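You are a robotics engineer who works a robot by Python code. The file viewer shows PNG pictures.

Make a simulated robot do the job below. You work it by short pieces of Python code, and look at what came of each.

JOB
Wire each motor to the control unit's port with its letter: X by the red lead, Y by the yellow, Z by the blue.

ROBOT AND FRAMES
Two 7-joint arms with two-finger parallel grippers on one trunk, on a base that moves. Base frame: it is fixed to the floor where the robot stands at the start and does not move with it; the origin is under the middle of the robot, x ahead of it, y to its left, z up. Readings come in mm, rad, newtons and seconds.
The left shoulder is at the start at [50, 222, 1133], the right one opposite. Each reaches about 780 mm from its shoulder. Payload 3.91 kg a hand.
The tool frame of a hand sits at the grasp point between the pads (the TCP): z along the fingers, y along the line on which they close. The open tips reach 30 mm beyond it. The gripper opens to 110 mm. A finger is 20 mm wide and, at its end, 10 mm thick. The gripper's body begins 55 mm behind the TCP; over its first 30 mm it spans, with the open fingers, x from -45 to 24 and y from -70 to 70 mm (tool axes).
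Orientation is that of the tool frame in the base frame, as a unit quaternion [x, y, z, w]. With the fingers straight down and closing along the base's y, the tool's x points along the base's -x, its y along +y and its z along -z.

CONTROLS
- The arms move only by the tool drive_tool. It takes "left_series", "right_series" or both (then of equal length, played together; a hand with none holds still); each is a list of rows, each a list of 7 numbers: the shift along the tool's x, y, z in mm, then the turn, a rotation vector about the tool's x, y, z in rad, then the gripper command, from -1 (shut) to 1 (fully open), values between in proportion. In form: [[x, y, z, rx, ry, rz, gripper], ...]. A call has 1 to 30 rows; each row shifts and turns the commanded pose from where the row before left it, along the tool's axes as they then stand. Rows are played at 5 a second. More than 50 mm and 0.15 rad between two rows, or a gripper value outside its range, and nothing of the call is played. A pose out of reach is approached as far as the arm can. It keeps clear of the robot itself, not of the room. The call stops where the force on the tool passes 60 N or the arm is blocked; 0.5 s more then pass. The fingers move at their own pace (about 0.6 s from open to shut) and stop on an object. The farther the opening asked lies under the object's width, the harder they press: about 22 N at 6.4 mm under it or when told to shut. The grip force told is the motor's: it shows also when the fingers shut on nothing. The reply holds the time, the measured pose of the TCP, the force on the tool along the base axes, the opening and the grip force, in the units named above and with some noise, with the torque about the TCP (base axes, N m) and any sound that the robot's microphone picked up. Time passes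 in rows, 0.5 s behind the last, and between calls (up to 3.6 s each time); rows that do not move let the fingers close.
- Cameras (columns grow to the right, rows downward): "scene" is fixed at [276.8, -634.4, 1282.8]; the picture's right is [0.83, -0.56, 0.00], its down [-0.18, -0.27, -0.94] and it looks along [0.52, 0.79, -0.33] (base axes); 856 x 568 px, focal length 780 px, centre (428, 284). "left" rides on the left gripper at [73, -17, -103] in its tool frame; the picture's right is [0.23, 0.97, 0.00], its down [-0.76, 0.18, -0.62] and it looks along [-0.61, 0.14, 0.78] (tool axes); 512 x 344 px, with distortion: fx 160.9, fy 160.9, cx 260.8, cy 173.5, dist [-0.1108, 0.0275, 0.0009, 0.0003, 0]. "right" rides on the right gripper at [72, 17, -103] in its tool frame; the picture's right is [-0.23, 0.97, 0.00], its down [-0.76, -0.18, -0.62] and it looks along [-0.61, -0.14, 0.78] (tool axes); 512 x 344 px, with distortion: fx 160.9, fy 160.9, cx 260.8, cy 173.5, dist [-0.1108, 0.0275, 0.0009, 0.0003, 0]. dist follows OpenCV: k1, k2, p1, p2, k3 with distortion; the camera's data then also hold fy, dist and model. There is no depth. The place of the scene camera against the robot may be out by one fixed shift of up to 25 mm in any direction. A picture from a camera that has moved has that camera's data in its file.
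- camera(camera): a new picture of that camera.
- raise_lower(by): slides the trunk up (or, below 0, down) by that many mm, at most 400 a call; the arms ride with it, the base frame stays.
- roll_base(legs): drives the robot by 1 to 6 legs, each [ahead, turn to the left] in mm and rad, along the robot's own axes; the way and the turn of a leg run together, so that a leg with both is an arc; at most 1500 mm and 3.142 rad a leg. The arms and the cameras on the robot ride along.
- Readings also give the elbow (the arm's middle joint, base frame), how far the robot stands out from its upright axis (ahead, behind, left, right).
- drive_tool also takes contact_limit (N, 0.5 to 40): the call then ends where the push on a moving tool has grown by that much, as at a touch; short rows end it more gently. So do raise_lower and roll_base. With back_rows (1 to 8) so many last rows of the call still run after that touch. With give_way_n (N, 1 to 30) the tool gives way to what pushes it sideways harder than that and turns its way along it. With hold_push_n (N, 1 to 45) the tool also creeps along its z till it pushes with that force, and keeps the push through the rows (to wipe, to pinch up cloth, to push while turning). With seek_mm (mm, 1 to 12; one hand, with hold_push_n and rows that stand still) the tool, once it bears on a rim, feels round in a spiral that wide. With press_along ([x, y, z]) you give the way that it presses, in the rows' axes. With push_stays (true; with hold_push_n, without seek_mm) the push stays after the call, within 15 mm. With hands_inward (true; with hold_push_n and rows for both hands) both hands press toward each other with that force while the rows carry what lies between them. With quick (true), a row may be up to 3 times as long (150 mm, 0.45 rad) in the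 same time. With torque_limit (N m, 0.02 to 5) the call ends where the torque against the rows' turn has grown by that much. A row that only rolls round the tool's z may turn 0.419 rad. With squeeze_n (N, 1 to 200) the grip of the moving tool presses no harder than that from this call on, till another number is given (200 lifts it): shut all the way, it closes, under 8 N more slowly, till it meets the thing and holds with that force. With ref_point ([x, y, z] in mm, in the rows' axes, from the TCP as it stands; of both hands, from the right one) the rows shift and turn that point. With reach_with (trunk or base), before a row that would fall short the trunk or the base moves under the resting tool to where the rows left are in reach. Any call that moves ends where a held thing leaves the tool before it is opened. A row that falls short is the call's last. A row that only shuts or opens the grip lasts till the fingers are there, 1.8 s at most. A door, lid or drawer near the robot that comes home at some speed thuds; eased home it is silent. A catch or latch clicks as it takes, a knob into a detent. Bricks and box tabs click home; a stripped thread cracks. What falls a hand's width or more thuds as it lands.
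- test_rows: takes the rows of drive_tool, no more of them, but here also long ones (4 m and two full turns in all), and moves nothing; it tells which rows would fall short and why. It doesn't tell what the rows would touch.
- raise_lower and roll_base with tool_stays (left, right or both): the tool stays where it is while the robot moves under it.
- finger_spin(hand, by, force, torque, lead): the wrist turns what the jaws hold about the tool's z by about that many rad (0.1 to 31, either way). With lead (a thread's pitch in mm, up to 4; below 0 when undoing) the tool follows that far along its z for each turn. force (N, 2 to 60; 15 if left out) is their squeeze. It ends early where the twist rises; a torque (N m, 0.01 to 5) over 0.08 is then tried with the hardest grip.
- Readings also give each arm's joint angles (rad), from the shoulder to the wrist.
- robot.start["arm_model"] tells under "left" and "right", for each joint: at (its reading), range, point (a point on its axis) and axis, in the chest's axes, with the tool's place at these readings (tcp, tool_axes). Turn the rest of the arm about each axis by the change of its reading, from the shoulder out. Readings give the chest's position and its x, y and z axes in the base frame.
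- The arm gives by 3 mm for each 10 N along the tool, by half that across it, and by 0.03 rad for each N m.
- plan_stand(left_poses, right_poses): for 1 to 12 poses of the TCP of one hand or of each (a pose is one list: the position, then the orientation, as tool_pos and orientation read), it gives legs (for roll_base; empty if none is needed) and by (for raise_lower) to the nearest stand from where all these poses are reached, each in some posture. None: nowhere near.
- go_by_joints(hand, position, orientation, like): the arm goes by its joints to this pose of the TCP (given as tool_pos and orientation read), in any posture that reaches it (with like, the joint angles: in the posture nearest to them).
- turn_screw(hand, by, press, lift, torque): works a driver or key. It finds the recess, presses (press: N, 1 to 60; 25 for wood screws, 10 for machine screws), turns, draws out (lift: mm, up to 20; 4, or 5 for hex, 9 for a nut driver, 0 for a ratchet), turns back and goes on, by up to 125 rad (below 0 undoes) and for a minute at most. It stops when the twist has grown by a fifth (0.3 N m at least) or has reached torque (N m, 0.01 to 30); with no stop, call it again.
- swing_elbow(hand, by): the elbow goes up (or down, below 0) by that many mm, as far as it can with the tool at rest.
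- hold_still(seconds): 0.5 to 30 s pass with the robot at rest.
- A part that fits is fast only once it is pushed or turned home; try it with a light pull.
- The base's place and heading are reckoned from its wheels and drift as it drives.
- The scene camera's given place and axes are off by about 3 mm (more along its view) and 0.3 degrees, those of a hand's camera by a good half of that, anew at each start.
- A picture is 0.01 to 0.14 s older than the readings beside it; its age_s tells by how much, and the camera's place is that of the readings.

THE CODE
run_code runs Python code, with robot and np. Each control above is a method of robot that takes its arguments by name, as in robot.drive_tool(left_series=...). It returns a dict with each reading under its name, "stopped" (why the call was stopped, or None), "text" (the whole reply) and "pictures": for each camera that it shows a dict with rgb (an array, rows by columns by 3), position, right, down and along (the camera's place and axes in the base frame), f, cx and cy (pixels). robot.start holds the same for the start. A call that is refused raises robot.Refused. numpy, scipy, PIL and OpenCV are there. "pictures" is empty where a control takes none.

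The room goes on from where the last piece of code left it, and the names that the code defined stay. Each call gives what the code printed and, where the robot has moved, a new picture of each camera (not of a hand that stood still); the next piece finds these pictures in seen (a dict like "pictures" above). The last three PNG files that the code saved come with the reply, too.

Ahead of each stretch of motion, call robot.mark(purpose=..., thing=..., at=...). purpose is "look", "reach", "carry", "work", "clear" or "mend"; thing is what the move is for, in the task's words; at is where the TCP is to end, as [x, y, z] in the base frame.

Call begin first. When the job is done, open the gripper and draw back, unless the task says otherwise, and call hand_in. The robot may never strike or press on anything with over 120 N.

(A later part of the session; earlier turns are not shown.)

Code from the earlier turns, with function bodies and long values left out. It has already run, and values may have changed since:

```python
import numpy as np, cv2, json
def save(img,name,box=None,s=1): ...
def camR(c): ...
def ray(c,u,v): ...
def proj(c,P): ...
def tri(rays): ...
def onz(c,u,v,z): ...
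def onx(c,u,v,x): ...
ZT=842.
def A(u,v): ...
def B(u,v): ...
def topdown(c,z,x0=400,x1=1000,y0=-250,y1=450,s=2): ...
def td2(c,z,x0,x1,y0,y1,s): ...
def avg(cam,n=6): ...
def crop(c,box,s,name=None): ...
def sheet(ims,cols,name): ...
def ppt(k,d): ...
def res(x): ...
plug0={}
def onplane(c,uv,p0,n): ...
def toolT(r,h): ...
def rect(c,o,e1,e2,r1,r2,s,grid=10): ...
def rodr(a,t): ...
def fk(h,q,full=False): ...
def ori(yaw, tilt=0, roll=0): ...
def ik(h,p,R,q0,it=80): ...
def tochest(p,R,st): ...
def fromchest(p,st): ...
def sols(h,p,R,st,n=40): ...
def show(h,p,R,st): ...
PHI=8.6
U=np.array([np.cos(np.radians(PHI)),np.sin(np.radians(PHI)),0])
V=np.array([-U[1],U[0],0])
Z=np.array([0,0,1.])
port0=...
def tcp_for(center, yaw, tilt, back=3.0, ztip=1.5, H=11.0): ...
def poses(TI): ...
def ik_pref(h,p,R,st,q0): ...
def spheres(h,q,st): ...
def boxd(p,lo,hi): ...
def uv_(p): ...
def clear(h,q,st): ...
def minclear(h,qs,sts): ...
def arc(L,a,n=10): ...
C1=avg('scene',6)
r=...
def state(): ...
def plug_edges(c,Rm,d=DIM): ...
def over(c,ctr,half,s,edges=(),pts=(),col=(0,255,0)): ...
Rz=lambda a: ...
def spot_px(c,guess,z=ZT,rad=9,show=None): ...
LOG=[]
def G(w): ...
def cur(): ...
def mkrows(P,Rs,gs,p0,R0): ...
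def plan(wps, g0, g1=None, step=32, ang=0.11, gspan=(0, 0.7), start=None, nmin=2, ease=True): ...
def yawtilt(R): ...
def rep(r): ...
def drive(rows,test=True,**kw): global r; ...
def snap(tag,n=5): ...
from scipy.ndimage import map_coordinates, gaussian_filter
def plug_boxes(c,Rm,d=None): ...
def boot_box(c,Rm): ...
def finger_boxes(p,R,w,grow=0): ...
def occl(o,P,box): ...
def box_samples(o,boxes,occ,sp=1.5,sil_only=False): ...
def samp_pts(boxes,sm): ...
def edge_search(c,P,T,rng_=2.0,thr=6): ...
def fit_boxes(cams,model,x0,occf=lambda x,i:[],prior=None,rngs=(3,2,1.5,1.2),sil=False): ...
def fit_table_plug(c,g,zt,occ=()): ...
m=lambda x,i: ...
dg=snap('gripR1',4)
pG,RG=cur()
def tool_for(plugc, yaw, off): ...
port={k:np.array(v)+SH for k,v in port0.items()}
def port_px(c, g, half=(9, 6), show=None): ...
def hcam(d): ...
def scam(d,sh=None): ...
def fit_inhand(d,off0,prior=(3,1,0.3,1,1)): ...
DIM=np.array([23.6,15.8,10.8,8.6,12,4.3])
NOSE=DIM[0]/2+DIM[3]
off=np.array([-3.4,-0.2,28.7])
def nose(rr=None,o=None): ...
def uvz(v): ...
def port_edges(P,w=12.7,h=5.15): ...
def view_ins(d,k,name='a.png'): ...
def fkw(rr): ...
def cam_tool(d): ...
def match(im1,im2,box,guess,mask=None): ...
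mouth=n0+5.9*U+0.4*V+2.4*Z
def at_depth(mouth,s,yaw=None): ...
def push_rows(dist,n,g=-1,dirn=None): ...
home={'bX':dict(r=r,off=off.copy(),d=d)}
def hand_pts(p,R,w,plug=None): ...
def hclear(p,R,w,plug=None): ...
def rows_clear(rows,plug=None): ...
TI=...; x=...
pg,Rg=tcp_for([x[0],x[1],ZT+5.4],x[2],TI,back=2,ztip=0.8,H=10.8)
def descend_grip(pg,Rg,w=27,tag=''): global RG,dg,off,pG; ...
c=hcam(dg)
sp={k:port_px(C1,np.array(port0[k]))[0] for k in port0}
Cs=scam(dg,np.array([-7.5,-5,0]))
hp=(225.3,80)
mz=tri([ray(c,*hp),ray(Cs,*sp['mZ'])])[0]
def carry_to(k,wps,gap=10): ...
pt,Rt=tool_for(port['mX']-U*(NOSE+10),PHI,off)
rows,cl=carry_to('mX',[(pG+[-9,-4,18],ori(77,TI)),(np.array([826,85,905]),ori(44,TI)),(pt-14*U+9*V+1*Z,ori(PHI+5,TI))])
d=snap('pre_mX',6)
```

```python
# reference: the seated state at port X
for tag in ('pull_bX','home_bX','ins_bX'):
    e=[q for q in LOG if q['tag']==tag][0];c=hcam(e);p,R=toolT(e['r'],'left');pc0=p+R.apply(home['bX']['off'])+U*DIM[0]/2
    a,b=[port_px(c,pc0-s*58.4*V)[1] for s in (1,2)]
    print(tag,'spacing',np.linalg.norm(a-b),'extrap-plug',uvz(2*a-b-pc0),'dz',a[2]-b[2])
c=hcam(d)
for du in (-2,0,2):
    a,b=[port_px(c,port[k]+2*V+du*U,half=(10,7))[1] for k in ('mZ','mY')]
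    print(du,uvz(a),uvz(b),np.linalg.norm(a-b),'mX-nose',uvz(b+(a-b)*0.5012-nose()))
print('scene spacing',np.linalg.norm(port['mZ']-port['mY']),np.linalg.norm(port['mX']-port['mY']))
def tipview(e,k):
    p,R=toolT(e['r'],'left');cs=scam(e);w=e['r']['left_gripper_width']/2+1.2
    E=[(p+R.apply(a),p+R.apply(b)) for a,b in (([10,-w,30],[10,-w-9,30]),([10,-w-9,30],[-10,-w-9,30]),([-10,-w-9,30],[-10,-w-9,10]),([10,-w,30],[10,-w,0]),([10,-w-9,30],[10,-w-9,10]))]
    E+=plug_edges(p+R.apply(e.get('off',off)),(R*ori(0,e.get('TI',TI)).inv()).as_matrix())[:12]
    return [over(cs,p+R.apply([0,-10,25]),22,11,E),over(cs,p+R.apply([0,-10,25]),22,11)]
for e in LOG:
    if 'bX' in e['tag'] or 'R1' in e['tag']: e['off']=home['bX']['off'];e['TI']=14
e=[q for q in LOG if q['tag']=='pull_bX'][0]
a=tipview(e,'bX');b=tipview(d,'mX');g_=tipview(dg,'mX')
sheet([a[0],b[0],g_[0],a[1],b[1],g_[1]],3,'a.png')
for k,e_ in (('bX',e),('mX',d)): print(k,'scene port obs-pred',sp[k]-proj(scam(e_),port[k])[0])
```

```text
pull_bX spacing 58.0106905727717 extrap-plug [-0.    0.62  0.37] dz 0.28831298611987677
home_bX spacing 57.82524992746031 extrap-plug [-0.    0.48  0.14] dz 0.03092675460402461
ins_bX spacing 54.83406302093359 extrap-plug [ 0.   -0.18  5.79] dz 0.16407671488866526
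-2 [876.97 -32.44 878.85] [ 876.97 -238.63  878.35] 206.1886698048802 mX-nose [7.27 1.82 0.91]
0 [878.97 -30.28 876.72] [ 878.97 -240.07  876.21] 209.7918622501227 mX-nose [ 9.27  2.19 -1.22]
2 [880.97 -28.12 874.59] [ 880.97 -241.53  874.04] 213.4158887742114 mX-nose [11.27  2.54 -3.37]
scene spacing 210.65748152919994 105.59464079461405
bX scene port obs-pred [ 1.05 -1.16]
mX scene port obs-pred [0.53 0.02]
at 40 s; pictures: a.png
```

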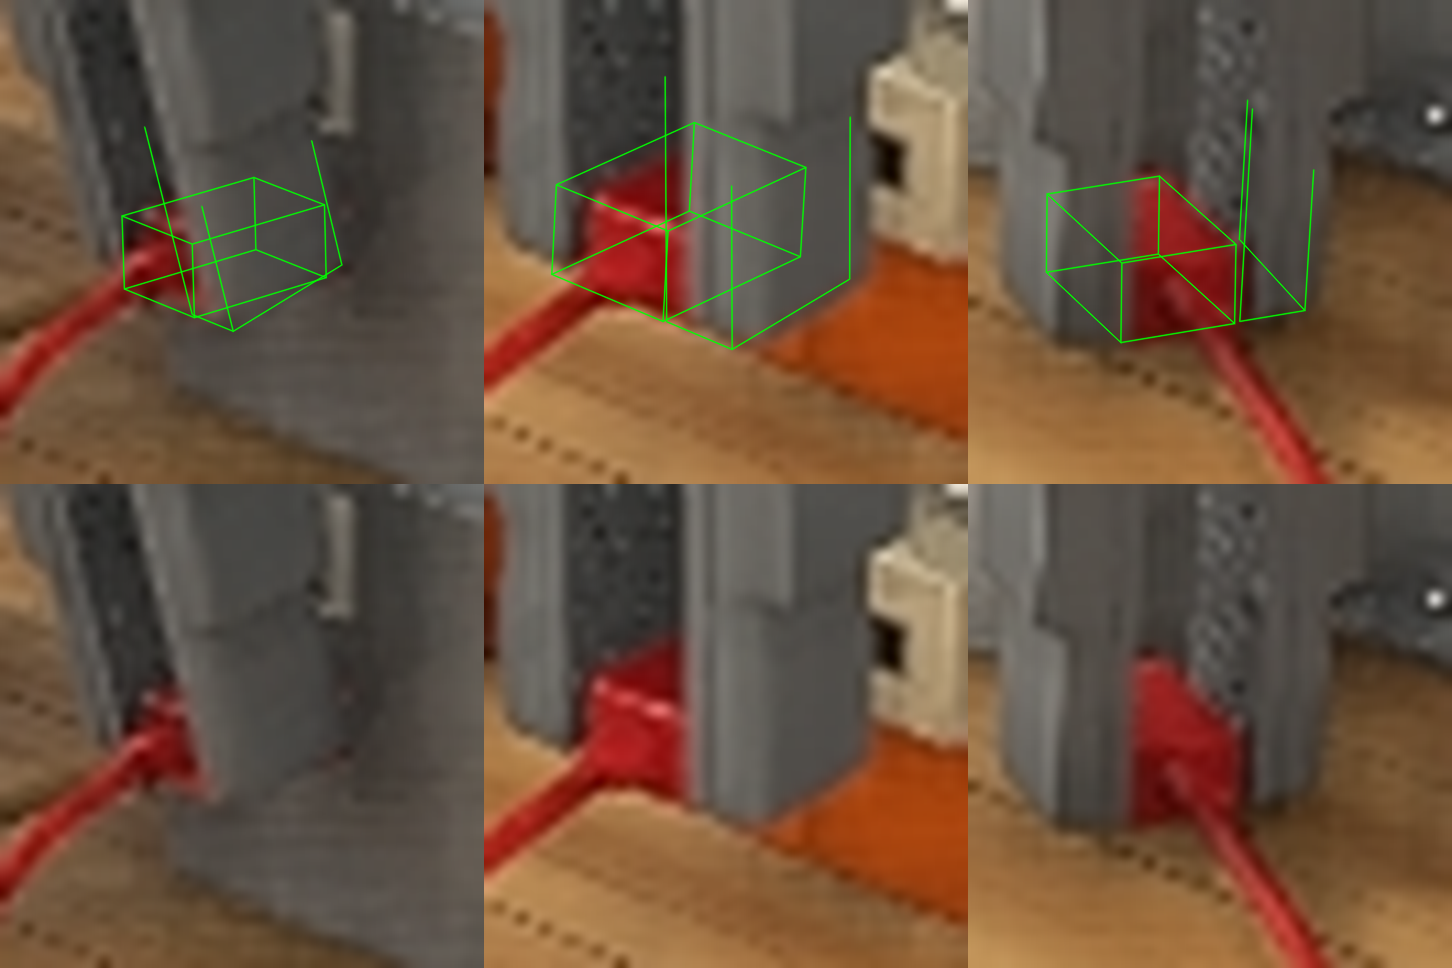

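```python
def enter(k,delta,thing):
    global mouth,d
    mouth=nose()+delta[0]*U+delta[1]*V+delta[2]*Z
    robot.mark(purpose='work',thing=thing,at=at_depth(mouth,8.6)[0].tolist())
    p,R=cur();ss=[s for s in (-10,-7,-4.5,-2,0,2,4,6,8) if s>-delta[0]+1.5]
    W=[at_depth(mouth,s) for s in ss]
    drive(mkrows([w[0] for w in W],[w[1] for w in W],[-1]*len(W),p,R),contact_limit=5)
    dep=uvz(nose()-mouth);print('nose-mouth',dep);d=snap('ins_'+k,4);return dep
def seat(k,dist):
    global d
    drive(push_rows(dist,5),contact_limit=18)
    print('nose-mouth',uvz(nose()-mouth));d=snap('home_'+k,4)
dep=enter('mX',(8.8,1.9,-0.9),'red lead, plug into motor X')
view_ins(d,'mX','b.png')
if dep[0]>2:
    seat('mX',13-dep[0]);view_ins(d,'mX')
```

```text
t 41.4 stop stopped in row 5 (left hand): the force on the tool changed by as much as was asked; the commanded pose now lies on the row's line, as far along as the tool got | p [863.7  -6.  902.5] ytr [ 8.83  4.81 -0.26] F [0.5, -0.1, -0.1] T [0.02, -0.02, -0.05] w 14.8 gf 21.7
   q [1.644, 0.405, -1.864, 1.19, 1.658, -1.312, 1.143] elbow [669.5, 212.7, 1150.8] chest [280.5, -31.9, 1136.1] {"left joints allow a turn about the tool's z of": [4.014, -1.92], 'stopped in row 5 (left hand)': "the force on the tool changed by as much as was asked; the commanded pose now lies on the row's line, as far along as the tool got"}
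nose-mouth [-0.57 -0.09  0.03]
at 41 s; pictures: scene, left, b.png
```

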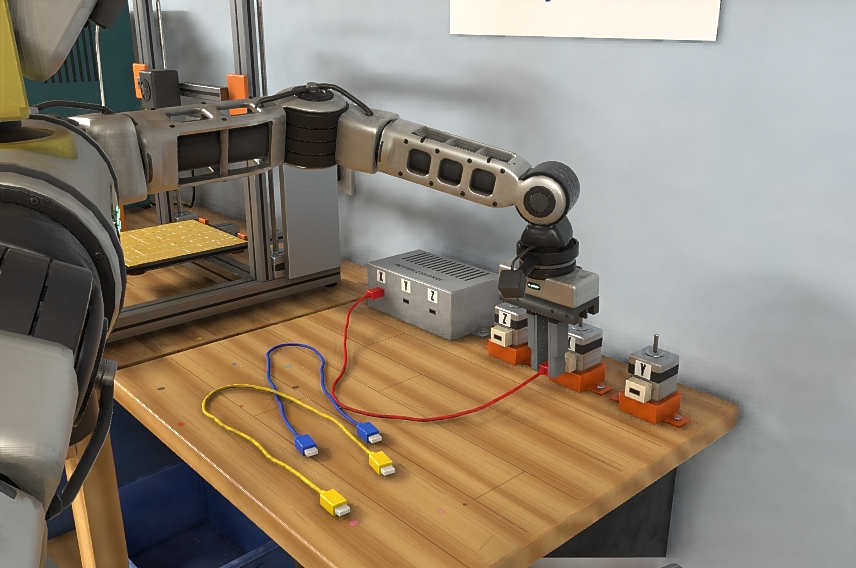

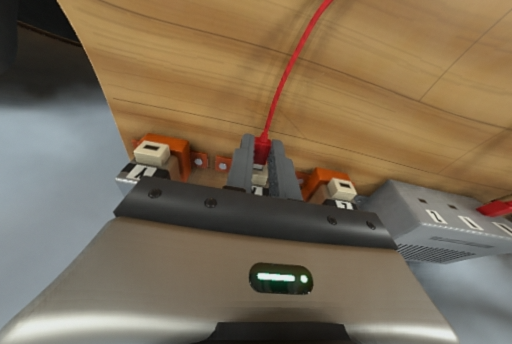

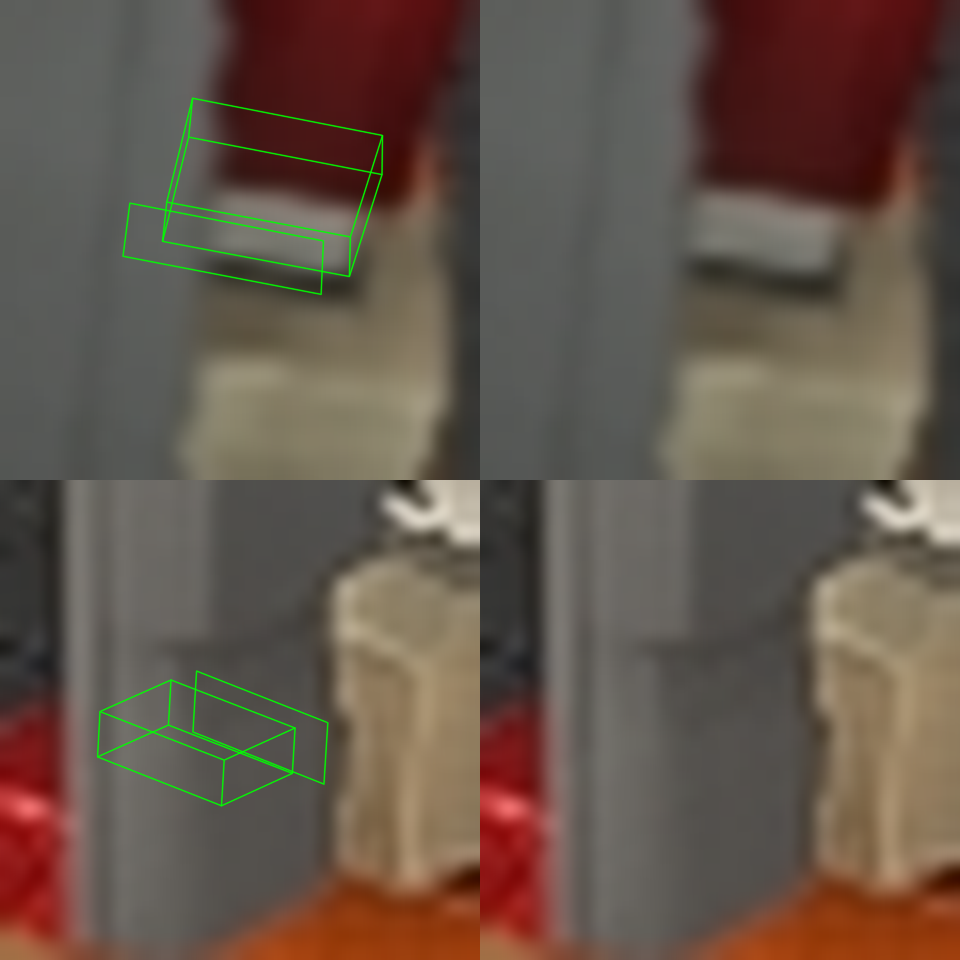

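```python
c=hcam(d)
for du in (-2,-1,0,1):
    a,b=[port_px(c,port[k]+2*V+du*U,half=(10,7))[1] for k in ('mZ','mY')]
    print(du,np.linalg.norm(a-b),'mX-nose',uvz(b+(a-b)*0.5012-nose()))
sheet([crop(e['L'],(245,150,275,180),16) for e in (dg,LOG[-2],d)],3,'a.png')
```

```text
-2 204.79081919136425 mX-nose [-0.97 -0.55  2.33]
-1 206.73414840241117 mX-nose [ 0.03 -0.39  1.18]
0 208.70353153427595 mX-nose [ 1.03 -0.24  0.02]
1 210.61704312819194 mX-nose [ 2.03 -0.09 -1.13]
at 41 s; pictures: a.png
```

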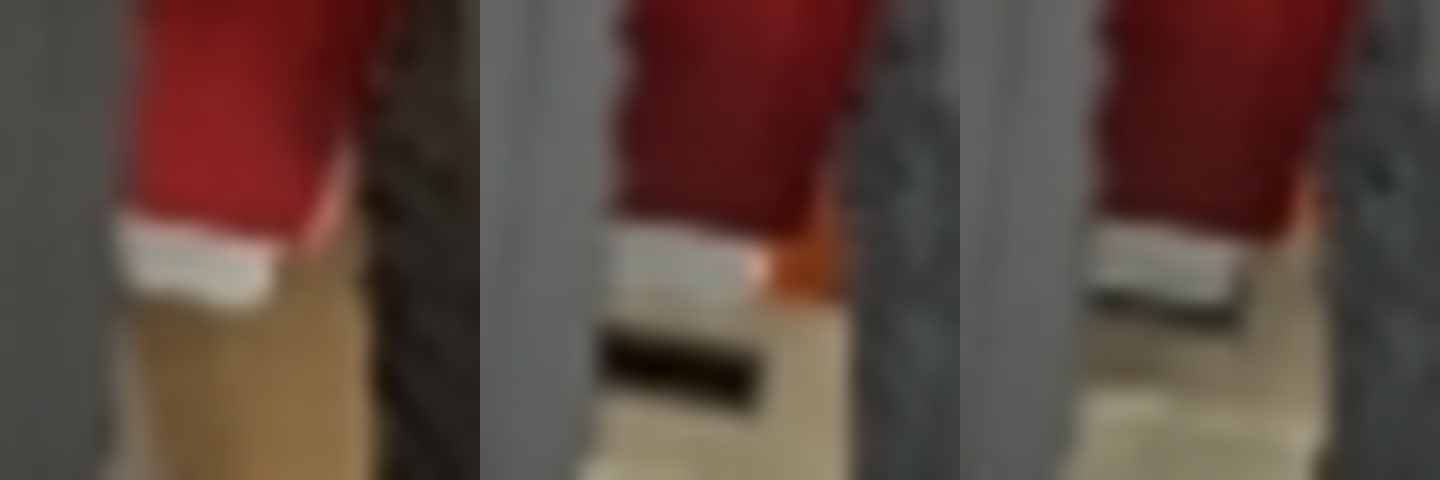

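```python
p,R=cur();Ri=R.inv()
robot.mark(purpose='work',thing='red lead, plug into motor X',at=(p+9*U+1.4*Z).tolist())
n1=nose()
rows=[[*map(float,Ri.apply(-0.3*U+0.3*V+1.5*Z)),0,0,0,-1]]+push_rows(9,5)
drive(rows,contact_limit=5)
dep=uvz(nose()-n1);print('since rim',dep);d=snap('ins2_mX',4);view_ins(d,'mX','b.png')
if dep[0]>2:
    seat('mX',13-dep[0]);print('since rim',uvz(nose()-n1));view_ins(d,'mX')
```

```text
t 43.1 stop stopped in row 6 (left hand): the force on the tool changed by as much as was asked; the commanded pose now lies on the row's line, as far along as the tool got | p [864.1  -4.2 903. ] ytr [ 8.37  4.81 -0.24] F [-0.4, 0.7, 0.2] T [-0.04, 0.01, -0.05] w 14.8 gf 22.0
   q [1.639, 0.403, -1.859, 1.175, 1.656, -1.316, 1.122] elbow [672.7, 213.2, 1151.0] chest [280.6, -32.0, 1136.1] {"left joints allow a turn about the tool's z of": [4.014, -1.92], 'stopped in row 6 (left hand)': "the force on the tool changed by as much as was asked; the commanded pose now lies on the row's line, as far along as the tool got"}
since rim [0.66 1.53 0.5 ]
at 43 s; pictures: scene, b.png
```

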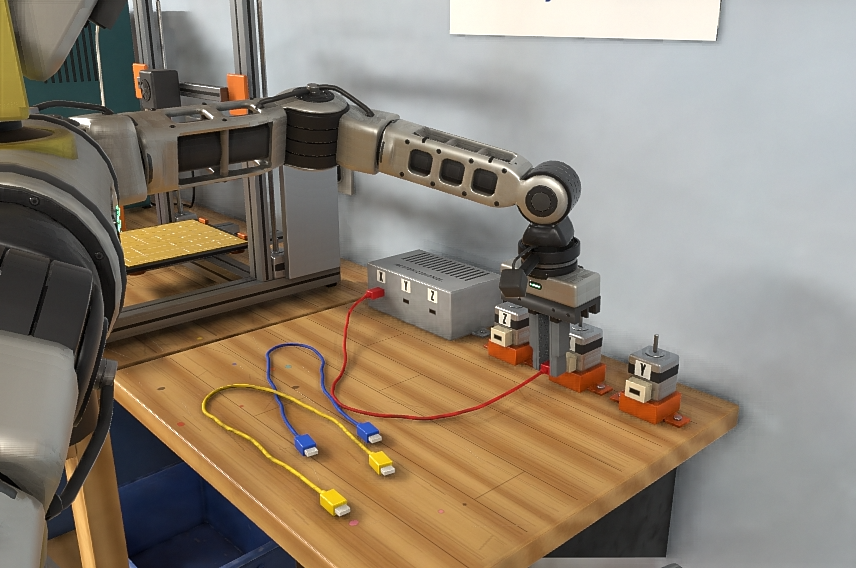

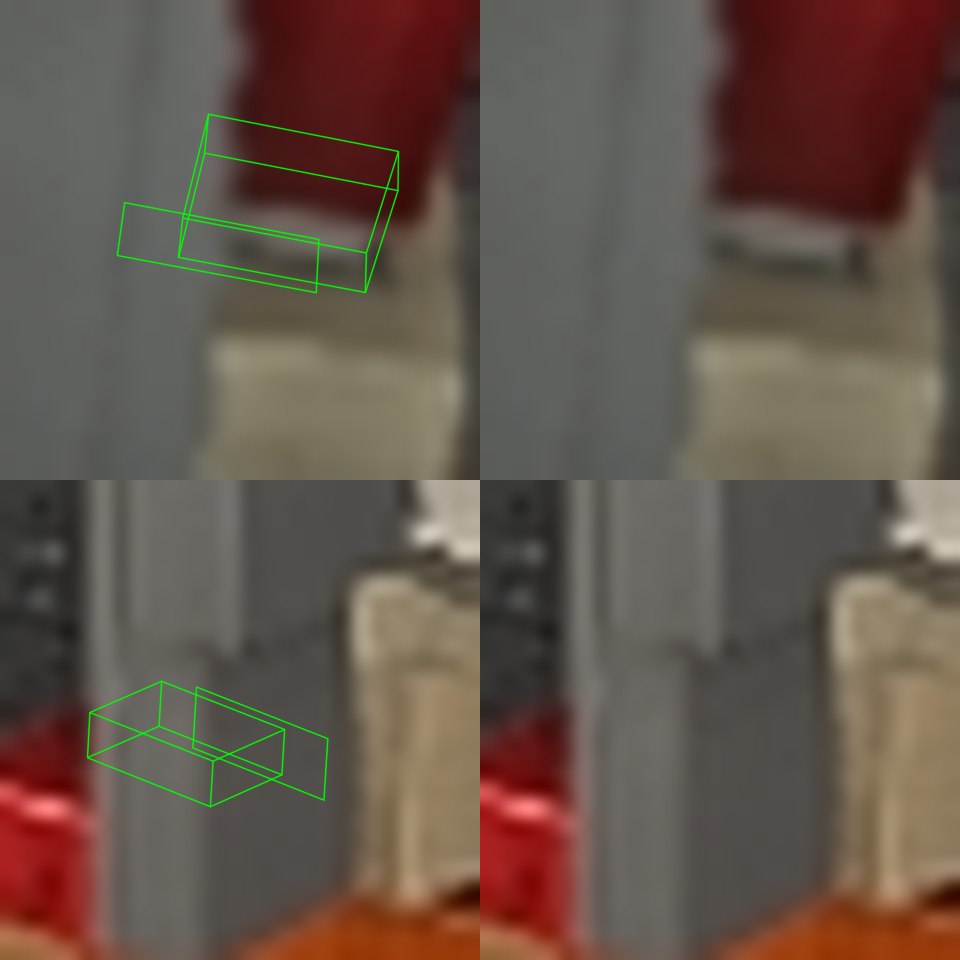

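```python
c=hcam(d);res_=[]
for du in (-3,-2,-1,0,1):
    a,b=[port_px(c,port[k]+2*V+du*U,half=(10,7))[1] for k in ('mZ','mY')]
    res_.append(uvz(b+(a-b)*0.5012-nose()));print(du,np.linalg.norm(a-b),'mX-nose',res_[-1])
res_=np.array(res_);u_at=np.interp(0,res_[::-1,2],res_[::-1,0]);print('mouth ahead of nose, if level',u_at)
if u_at<-0.7:
    seat('mX',11.5);print('since rim',uvz(nose()-n1));view_ins(d,'mX')
```

```text
-3 207.32106024868006 mX-nose [-2.63 -0.3   0.85]
-2 209.3346753192114 mX-nose [-1.63 -0.13 -0.35]
-1 211.3207849039724 mX-nose [-0.63  0.02 -1.54]
0 213.33894424791512 mX-nose [ 0.37  0.17 -2.72]
1 215.35695034575062 mX-nose [ 1.37  0.34 -3.91]
mouth ahead of nose, if level -1.9193587532953882
t 44.3 stop None | p [871.5  -2.9 901.6] ytr [ 8.37  4.01 -0.18] F [-11.6, 0.2, 1.9] T [0.02, 0.34, 0.01] w 14.8 gf 21.7
   q [1.628, 0.384, -1.848, 1.115, 1.672, -1.332, 1.079] elbow [671.3, 208.2, 1149.1] chest [278.8, -31.9, 1136.0] {"left joints allow a turn about the tool's z of": [4.014, -1.92], 'heard': 'snap'}
nose-mouth [ 7.24  1.65 -1.21]
since rim [ 7.81  1.73 -1.25]
at 44 s; pictures: scene, left, a.png
```

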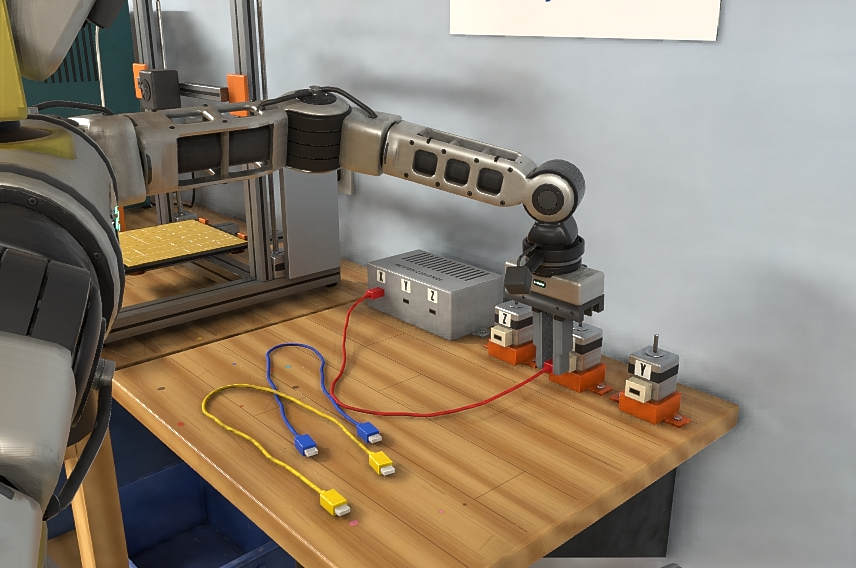

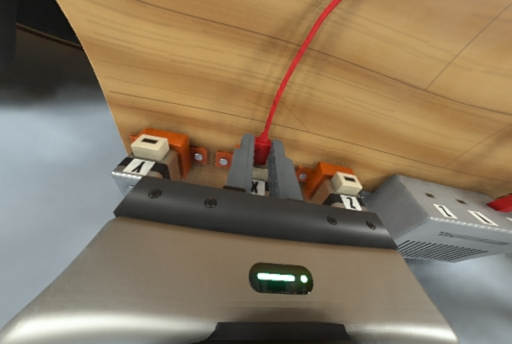

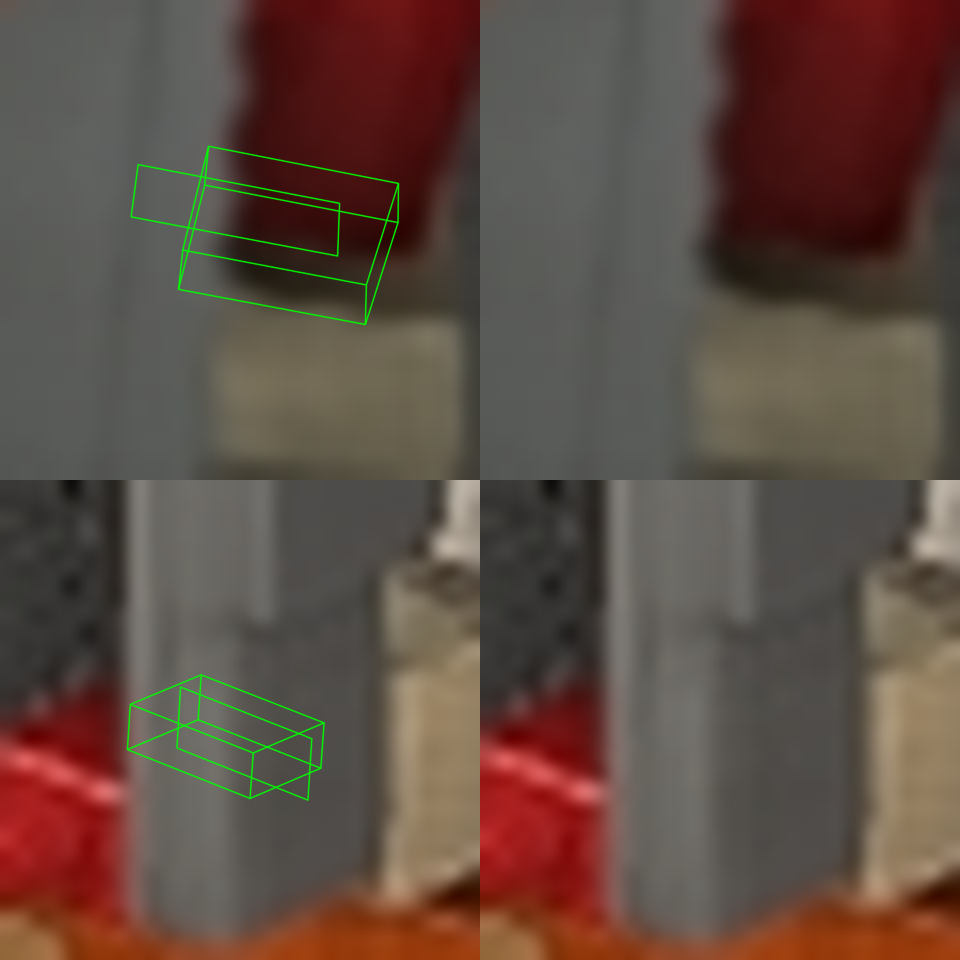

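```python
def test_pull(k,back):
    global d
    robot.mark(purpose='work',thing='light test pull at '+k,at=(cur()[0]-U*0.5).tolist())
    n=nose();drive(push_rows(-back,3),test=False)
    F=np.array(r['left_wrist_force'])@U;mv=uvz(nose()-n);print('pull N',F,'moved',mv);d=snap('pull_'+k,4);return F,mv
print(test_pull('red plug in motor X',7.5))
d['off']=off.copy();d['TI']=TI
c=hcam(d);p,R=cur();pc0=p+R.apply(off)+U*DIM[0]/2
a,b=[port_px(c,pc0+s*105*V,half=(10,7))[1] for s in (1,-1)]
print('spacing',np.linalg.norm(a-b),'mid-plug',uvz(b+(a-b)*0.5012-pc0),a,b,pc0)
seatpos={'mX':pc0.copy()}
cs=scam(d,np.array([-6,-5.4,0]));ims=[];PL={}
for k in ('Y1','Y2','B1','B2'):
    g=plug0[k].copy();g[:2]+=(-6,-5.4);g[2]=np.degrees(g[2])
    if k=='B2': g[2]+=8
    x,e=fit_table_plug(cs,g,ZT);PL[k]=x;print(k,x,e)
    ims.append(over(cs,[x[0],x[1],ZT+5],22,8,plug_edges([x[0],x[1],ZT+5.4],Rz(x[2]))))
sheet(ims,4,'a.png')
def top(cs,name='b.png'): rect(cs,[0,0,ZT+2],[0,-1,0],[-1,0,0],(-400,200),(-930,-450),2.2,50).save(name)
top(cs)
```

```text
t 45.2 stop None | p [871.1  -3.  901.3] ytr [ 8.49  4.93 -0.14] F [3.3, -0.4, 0.1] T [0.0, -0.1, -0.01] w 14.8 gf 22.4
   q [1.632, 0.394, -1.85, 1.147, 1.655, -1.319, 1.105] elbow [671.6, 211.9, 1149.2] chest [279.9, -31.4, 1135.3] {"left joints allow a turn about the tool's z of": [4.014, -1.92]}
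pull N 3.203081920077635 moved [0.01 0.03 0.1 ]
(np.float64(3.203081920077635), array([0.01, 0.03, 0.1 ]))
spacing 206.87686802999204 mid-plug [ 0.   -0.31  0.99] [871.87 100.89 876.93] [ 902.81 -103.66  876.44] [887.26  -0.83 875.7 ]
Y1 [544.66 -69.58 -85.81] 0.31274769271329517
Y2 [616.12 -35.65 -94.38] 0.32055216746122683
B1 [567.13  39.14 -93.23] 0.310340210399306
B2 [635.79  25.14 -91.11] 0.3179267697091372
at 45 s; pictures: scene, a.png, b.png
```

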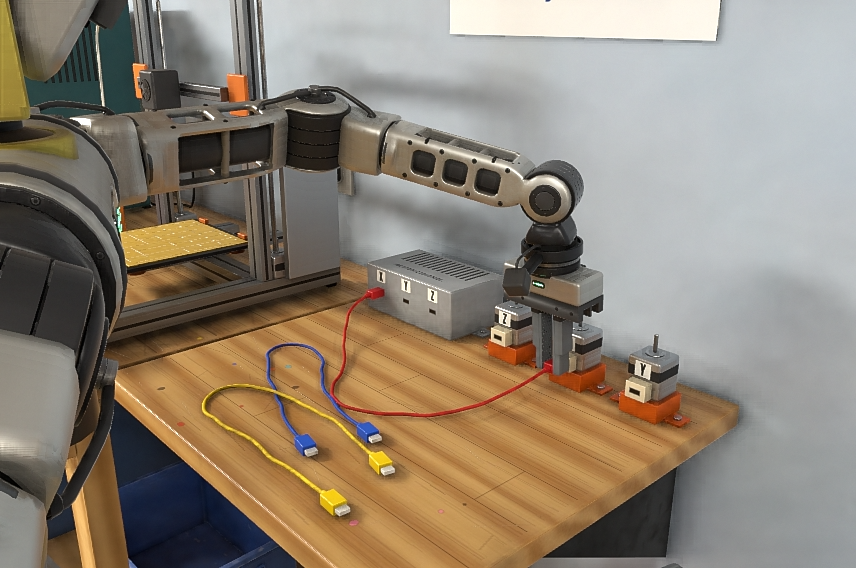

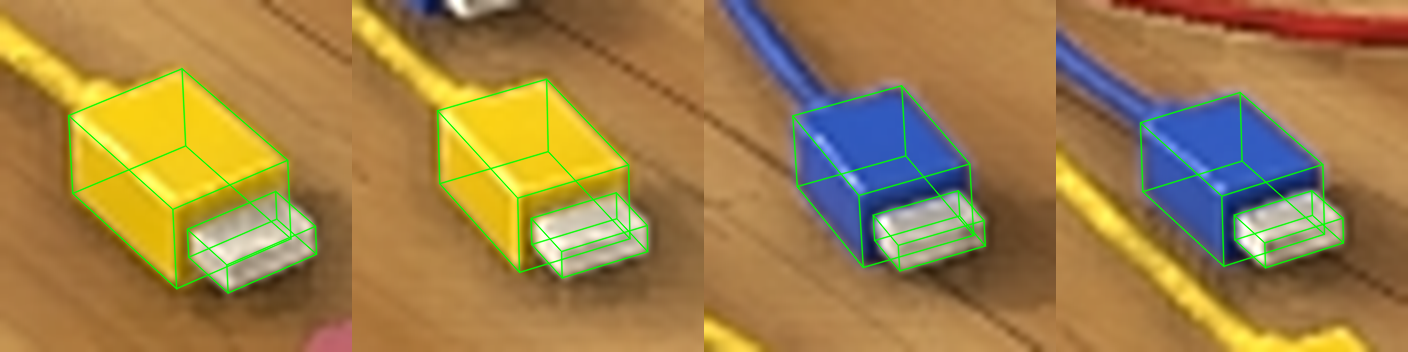

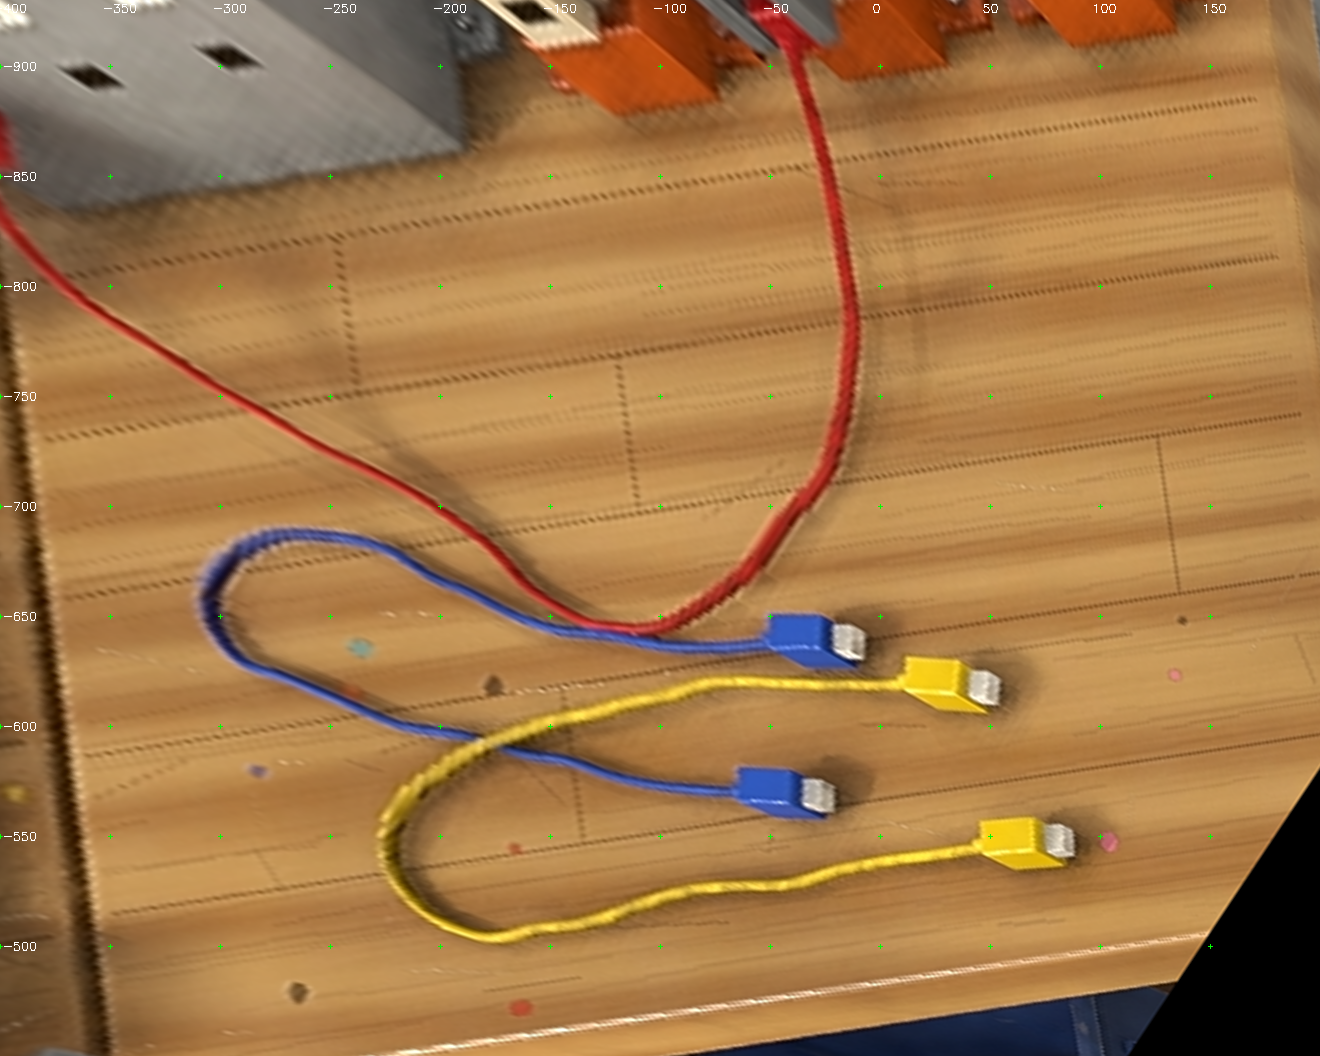

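```python
def release(thing):
    robot.mark(purpose='clear',thing=thing,at=(cur()[0]+[-10,-2,25]).tolist())
    drive([[0,0,0,0,0,0,G(30)]],test=False)
def look_plug(g,tag):
    global d
    d=snap(tag);c=hcam(d);p,R=cur()
    x,e=fit_table_plug(c,g,ZT,finger_boxes(p,R,r['left_gripper_width'],1));x,e=fit_table_plug(c,x,ZT,finger_boxes(p,R,r['left_gripper_width'],1));print('plug',x,e)
    E=plug_edges([x[0],x[1],ZT+5.4],Rz(x[2]))
    sheet([over(c,[x[0],x[1],ZT+5],40,9,E),over(scam(d),[x[0],x[1],ZT+15],40,9)],2,'a.png');return x
release('red lead, plug in motor X')
TI=14;g=PL['Y2']
pg,Rg=tcp_for([g[0],g[1],ZT+5.4],g[2],TI,back=2,ztip=0.6,H=10.8)
robot.mark(purpose='reach',thing='yellow lead, first plug',at=pg.tolist())
p,R=cur()
rows=plan([(p+[-14,-2,24],ori(PHI-2,6)),(np.array([745,-16,932]),ori(-42,10)),(pg+[16,1,40],ori(g[2]+6,TI)),(pg+[0,0,22],Rg)],G(30),step=34,ang=0.12)
cl=rows_clear(rows);print(len(rows),cl)
if min(c[0] for c in cl[1:])>8 and drive(rows): x=look_plug(g,'preY2')
```

```text
t 45.7 stop None | p [868.8  -4.7 903. ] ytr [ 8.38  5.05 -0.14] F [-0.1, -0.5, 0.1] T [-0.02, -0.03, 0.01] w 30.1 gf 0.1
   q [1.634, 0.396, -1.852, 1.155, 1.653, -1.318, 1.11] elbow [674.4, 211.0, 1149.3] chest [279.9, -30.8, 1136.4] {'left_mean force': [1.33, -0.11, -0.37], 'right_mean force': [-0.09, 0.2, -0.08], "left joints allow a turn about the tool's z of": [4.014, -1.92]}
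18 [(17.6, 'mXc', 48.6), (32.7, 'mXc', 55.1), (45.2, 'mXc', 56.2), (56.1, 'mXc', 57.1), (67.3, 'mXc', 57.8), (78.8, 'mXc', 58.2), (90.9, 'mXc', 58.5), (103.7, 'mXc', 58.6), (116.3, 'mX', 58.7), (127.0, 'mX', 58.3), (138.8, 'mX', 57.3), (151.7, 'mX', 55.7), (165.6, 'mX', 53.4), (180.7, 'mX', 50.4), (194.5, 'mX', 46.6), (205.6, 'mX', 42.0), (213.2, 'mXc', 31.9), (215.8, 'mXc', 22.6)]
t 49.7 stop None | p [618.1 -28.4 897.7] ytr [-94.18  14.14  -0.13] F [-1.6, -0.2, -0.6] T [0.0, 0.01, -0.01] w 30.1 gf 0.0
   q [1.665, 0.7, -1.864, 2.22, 1.466, -1.096, 0.098] elbow [645.1, 298.4, 1148.2] chest [281.2, -32.3, 1130.5] {"left joints allow a turn about the tool's z of": [2.967, -2.967]}
plug [614.4  -35.91 -94.18] 0.35319148055854604
at 50 s; pictures: scene, left, a.png
```

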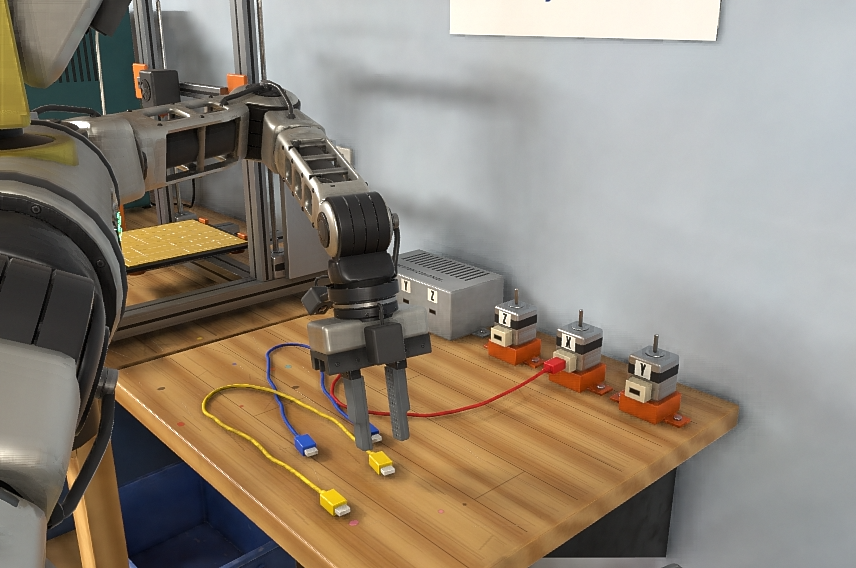

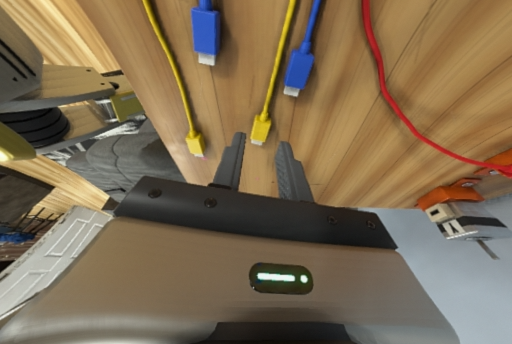

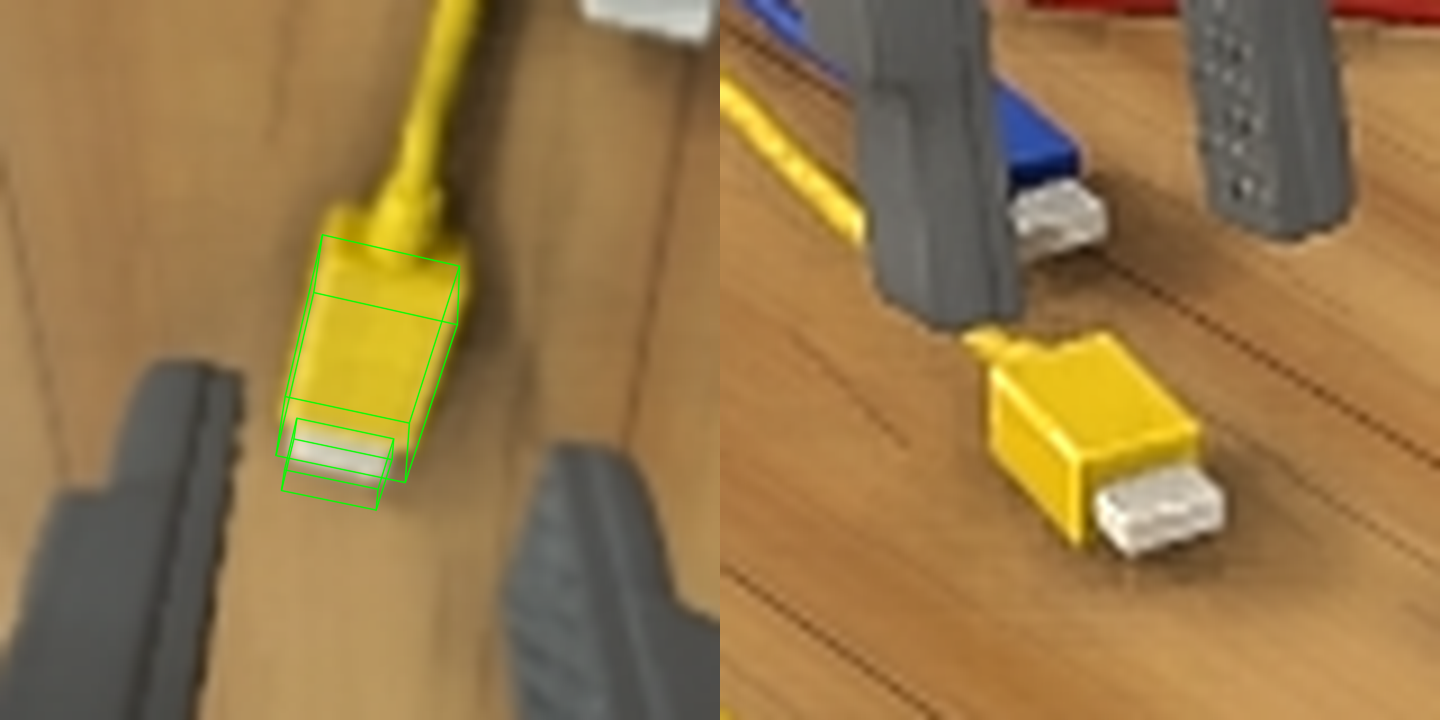

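```python
def edge_score(c,bx,occ):
    sm=box_samples(np.array(c['position']),bx,occ,sil_only=True);P,T=samp_pts(bx,sm)
    uv=proj(c,P);t=proj(c,P+0.5*T)-uv;t/=np.linalg.norm(t,axis=1)[:,None];n=np.c_[-t[:,1],t[:,0]]
    f=lambda Q:np.stack([map_coordinates(c['rgb'][...,k].astype(float),[Q[:,1]-.5,Q[:,0]-.5],order=1) for k in range(3)],-1)
    return np.minimum(np.linalg.norm(f(uv+0.8*n)-f(uv-0.8*n),axis=1),70).mean()
def fit_table_plug2(c,g,occ=(),span=8,yaws=(0,)):
    best=[]
    for dy in yaws:
        B=Rz(g[2]+dy)
        for a in np.arange(-span,span+.1,1.0):
            for b in np.arange(-span,span+.1,1.0):
                P=np.array([g[0],g[1],ZT+DIM[2]/2])+B@[a,b,0]
                best.append((edge_score(c,plug_boxes(P,B),[boot_box(P,B)]+list(occ)),P[0],P[1],g[2]+dy))
    s=max(best);m=lambda x,i:plug_boxes([x[0],x[1],ZT+DIM[2]/2],Rz(x[2]))
    return fit_boxes([c],m,s[1:],lambda x,i:[boot_box([x[0],x[1],ZT+DIM[2]/2],Rz(x[2]))]+list(occ),sil=True,rngs=(1.5,1.2,1.0))
def look_plug(g,tag,new=True,yaws=(0,)):
    global d
    if new: d=snap(tag)
    c=hcam(d);p,R=cur()
    x,e=fit_table_plug2(c,g,finger_boxes(p,R,r['left_gripper_width'],1),yaws=yaws);print('plug',x,e)
    E=plug_edges([x[0],x[1],ZT+5.4],Rz(x[2]))
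    sheet([over(c,[x[0],x[1],ZT+5],40,9,E),over(scam(d),[x[0],x[1],ZT+15],40,9)],2,'b.png');return x
x=look_plug(PL['Y2'],'preY2',new=False)
if -33.5<x[1]<-29.5 and abs(x[2]+94)<3:
    pg,Rg=tcp_for([x[0],x[1],ZT+5.4],x[2],TI,back=2,ztip=0.6,H=10.8)
    print(descend_grip(pg,Rg,27,'Y2'))
```

```text
plug [614.56 -30.52 -93.96] 0.2768574506235997
t 51.4 stop None | p [614.7 -19.1 872.5] ytr [-94.11  14.24  -0.22] F [0.2, 0.4, 0.2] T [-0.01, 0.03, -0.01] w 26.9 gf 0.1
   q [1.611, 0.717, -1.904, 2.227, 1.381, -1.065, 0.105] elbow [645.7, 300.8, 1134.3] chest [281.1, -32.2, 1130.5] {"left joints allow a turn about the tool's z of": [3.142, -2.967]}
t 51.9 stop None | p [614.7 -19.  872.4] ytr [-94.11  14.24  -0.22] F [-0.5, 0.2, 0.8] T [0.0, 0.06, -0.01] w 15.0 gf 21.8
   q [1.609, 0.719, -1.904, 2.227, 1.381, -1.065, 0.105] elbow [647.3, 302.1, 1134.3] chest [281.1, -32.2, 1130.5] {'left_mean force': [0.15, -0.25, 0.06], 'right_mean force': [0.14, 0.29, -0.06], "left joints allow a turn about the tool's z of": [3.142, -2.967]}
off [-3.17 -0.81 26.6 ] [ 0.24 -0.8   0.   -0.09 -1.16] 0.3948949324886792 nose beyond finger 4.03537670568241
True
at 52 s; pictures: scene, left, b.png, a.png
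```

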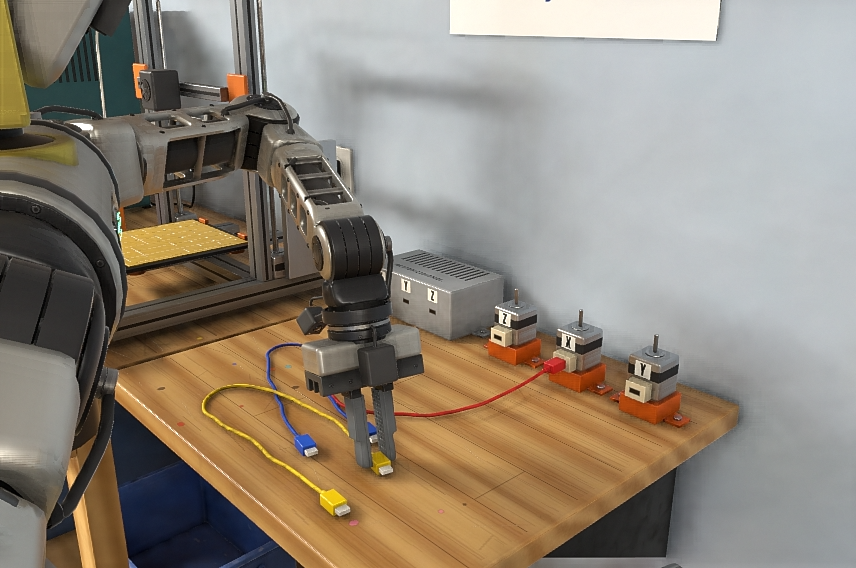

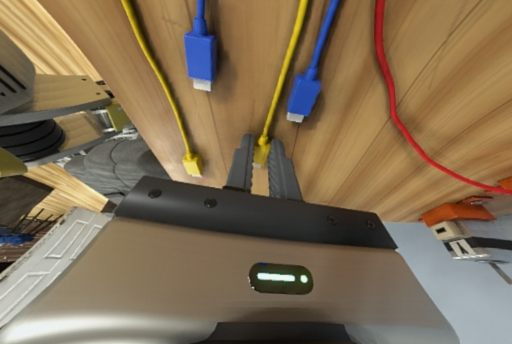

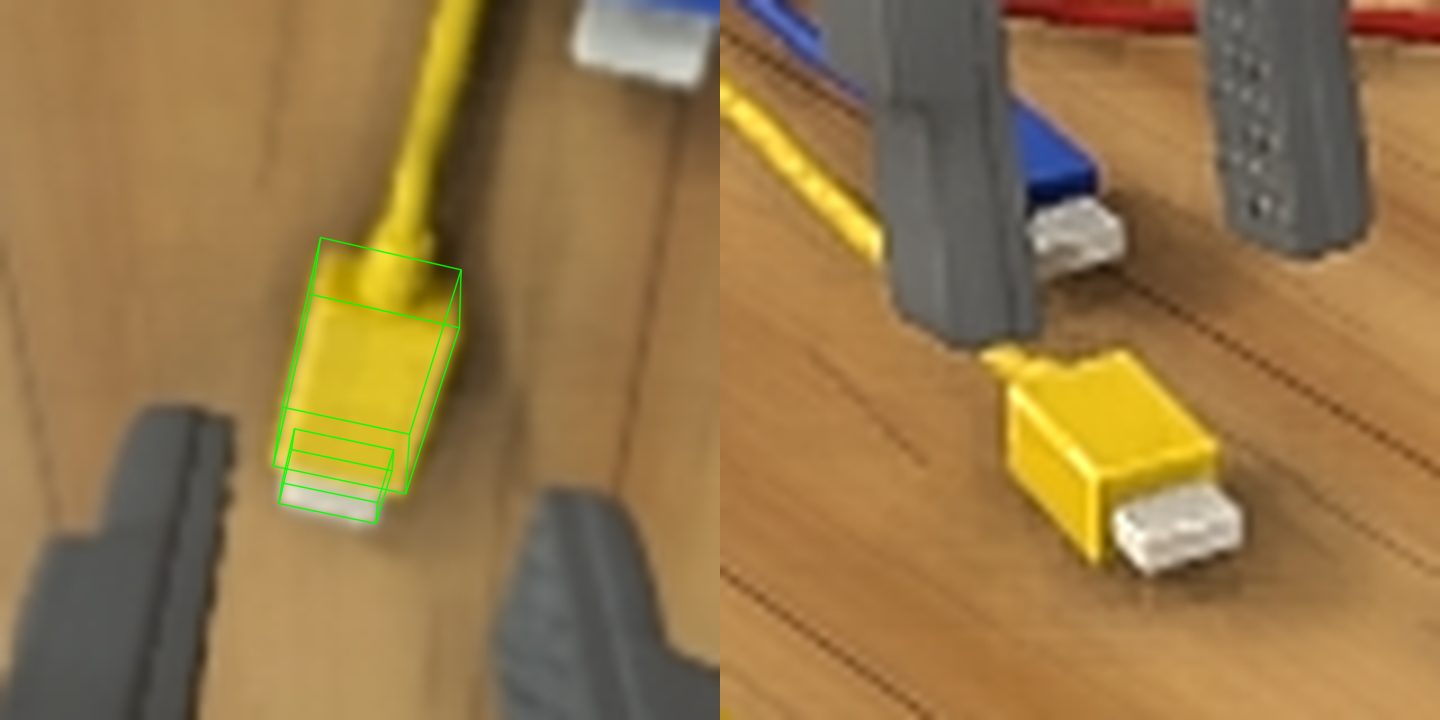

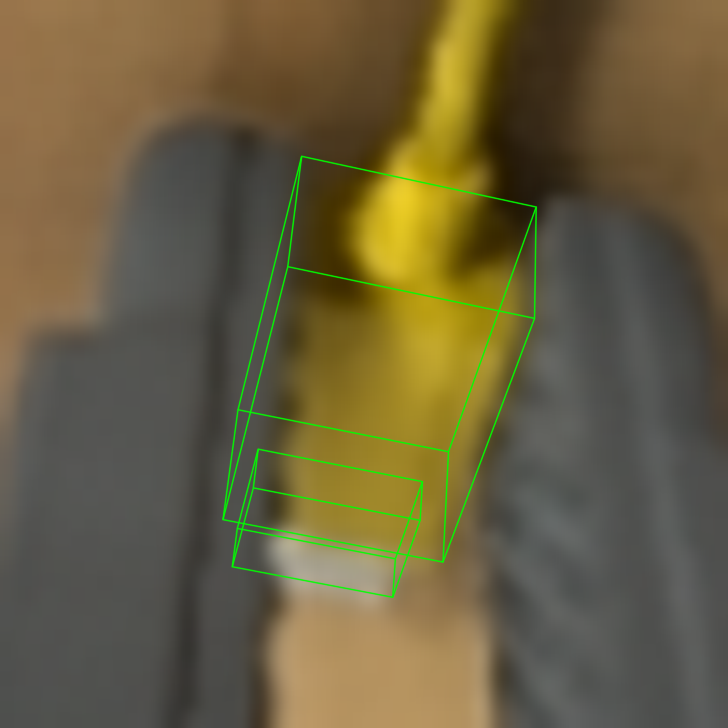

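```python
off=np.array([-3.9,-0.2,27.2])
port['bX']=np.array([836.8,343.2,875.6]);port['bY']=port['bX']-58.1*V;port['bZ']=port['bX']-116.2*V
pt,Rt=tool_for(port['bY']-U*(NOSE+8),PHI,off)
robot.mark(purpose='carry',thing='yellow lead, to control unit port Y',at=tool_for(port['bY']-U*12,PHI,off)[0].tolist())
rows,cl=carry_to('bY',[(pG+[6,3,38],ori(-90,TI)),(np.array([700,20,950]),ori(-58,TI)),(np.array([765,140,945]),ori(-22,TI)),(pt-22*U-22*V+12*Z,ori(PHI-5,TI))],gap=8)
if drive(rows):
    print('nose-port',uvz(nose()-port['bY']))
    d=snap('pre_bY',6);view_ins(d,'bY')
    sheet([crop(dg['L'],(240,122,290,182),11),crop(d['L'],(240,122,290,182),11)],2,'b.png')
```

```text
20 [(215.7, 'mXc', 13.9), (216.9, 'mZ', 36.2), (211.9, 'mZ', 47.9), (203.7, 'mZ', 57.9), (191.1, 'mX', 65.7), (177.0, 'mX', 71.0), (165.3, 'mX', 73.6), (154.6, 'mZ', 73.8), (142.7, 'mZ', 73.5), (127.5, 'mZc', 72.9), (110.8, 'mZc', 72.0), (96.5, 'mZc', 71.0), (86.5, 'mZc', 69.7), (78.4, 'unit', 67.8), (60.5, 'unit', 62.7), (51.4, 'unit', 54.9), (42.5, 'unit', 45.9), (32.2, 'unit', 36.8), (18.8, 'unit', 29.1), (10.8, 'unit', 24.9)]
t 56.4 stop None | p [804.8 280.7 902.9] ytr [ 8.74 14.56  0.5 ] F [0.2, 0.6, -0.6] T [0.0, 0.02, -0.03] w 15.0 gf 21.8
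   q [1.667, 1.319, -1.854, 1.787, 1.351, -1.218, 0.883] elbow [525.1, 434.7, 1141.3] chest [279.9, -31.7, 1138.0] {"left joints allow a turn about the tool's z of": [3.84, -2.094]}
nose-port [-9.97  1.18  2.15]
at 56 s; pictures: scene, left, a.png, b.png
```

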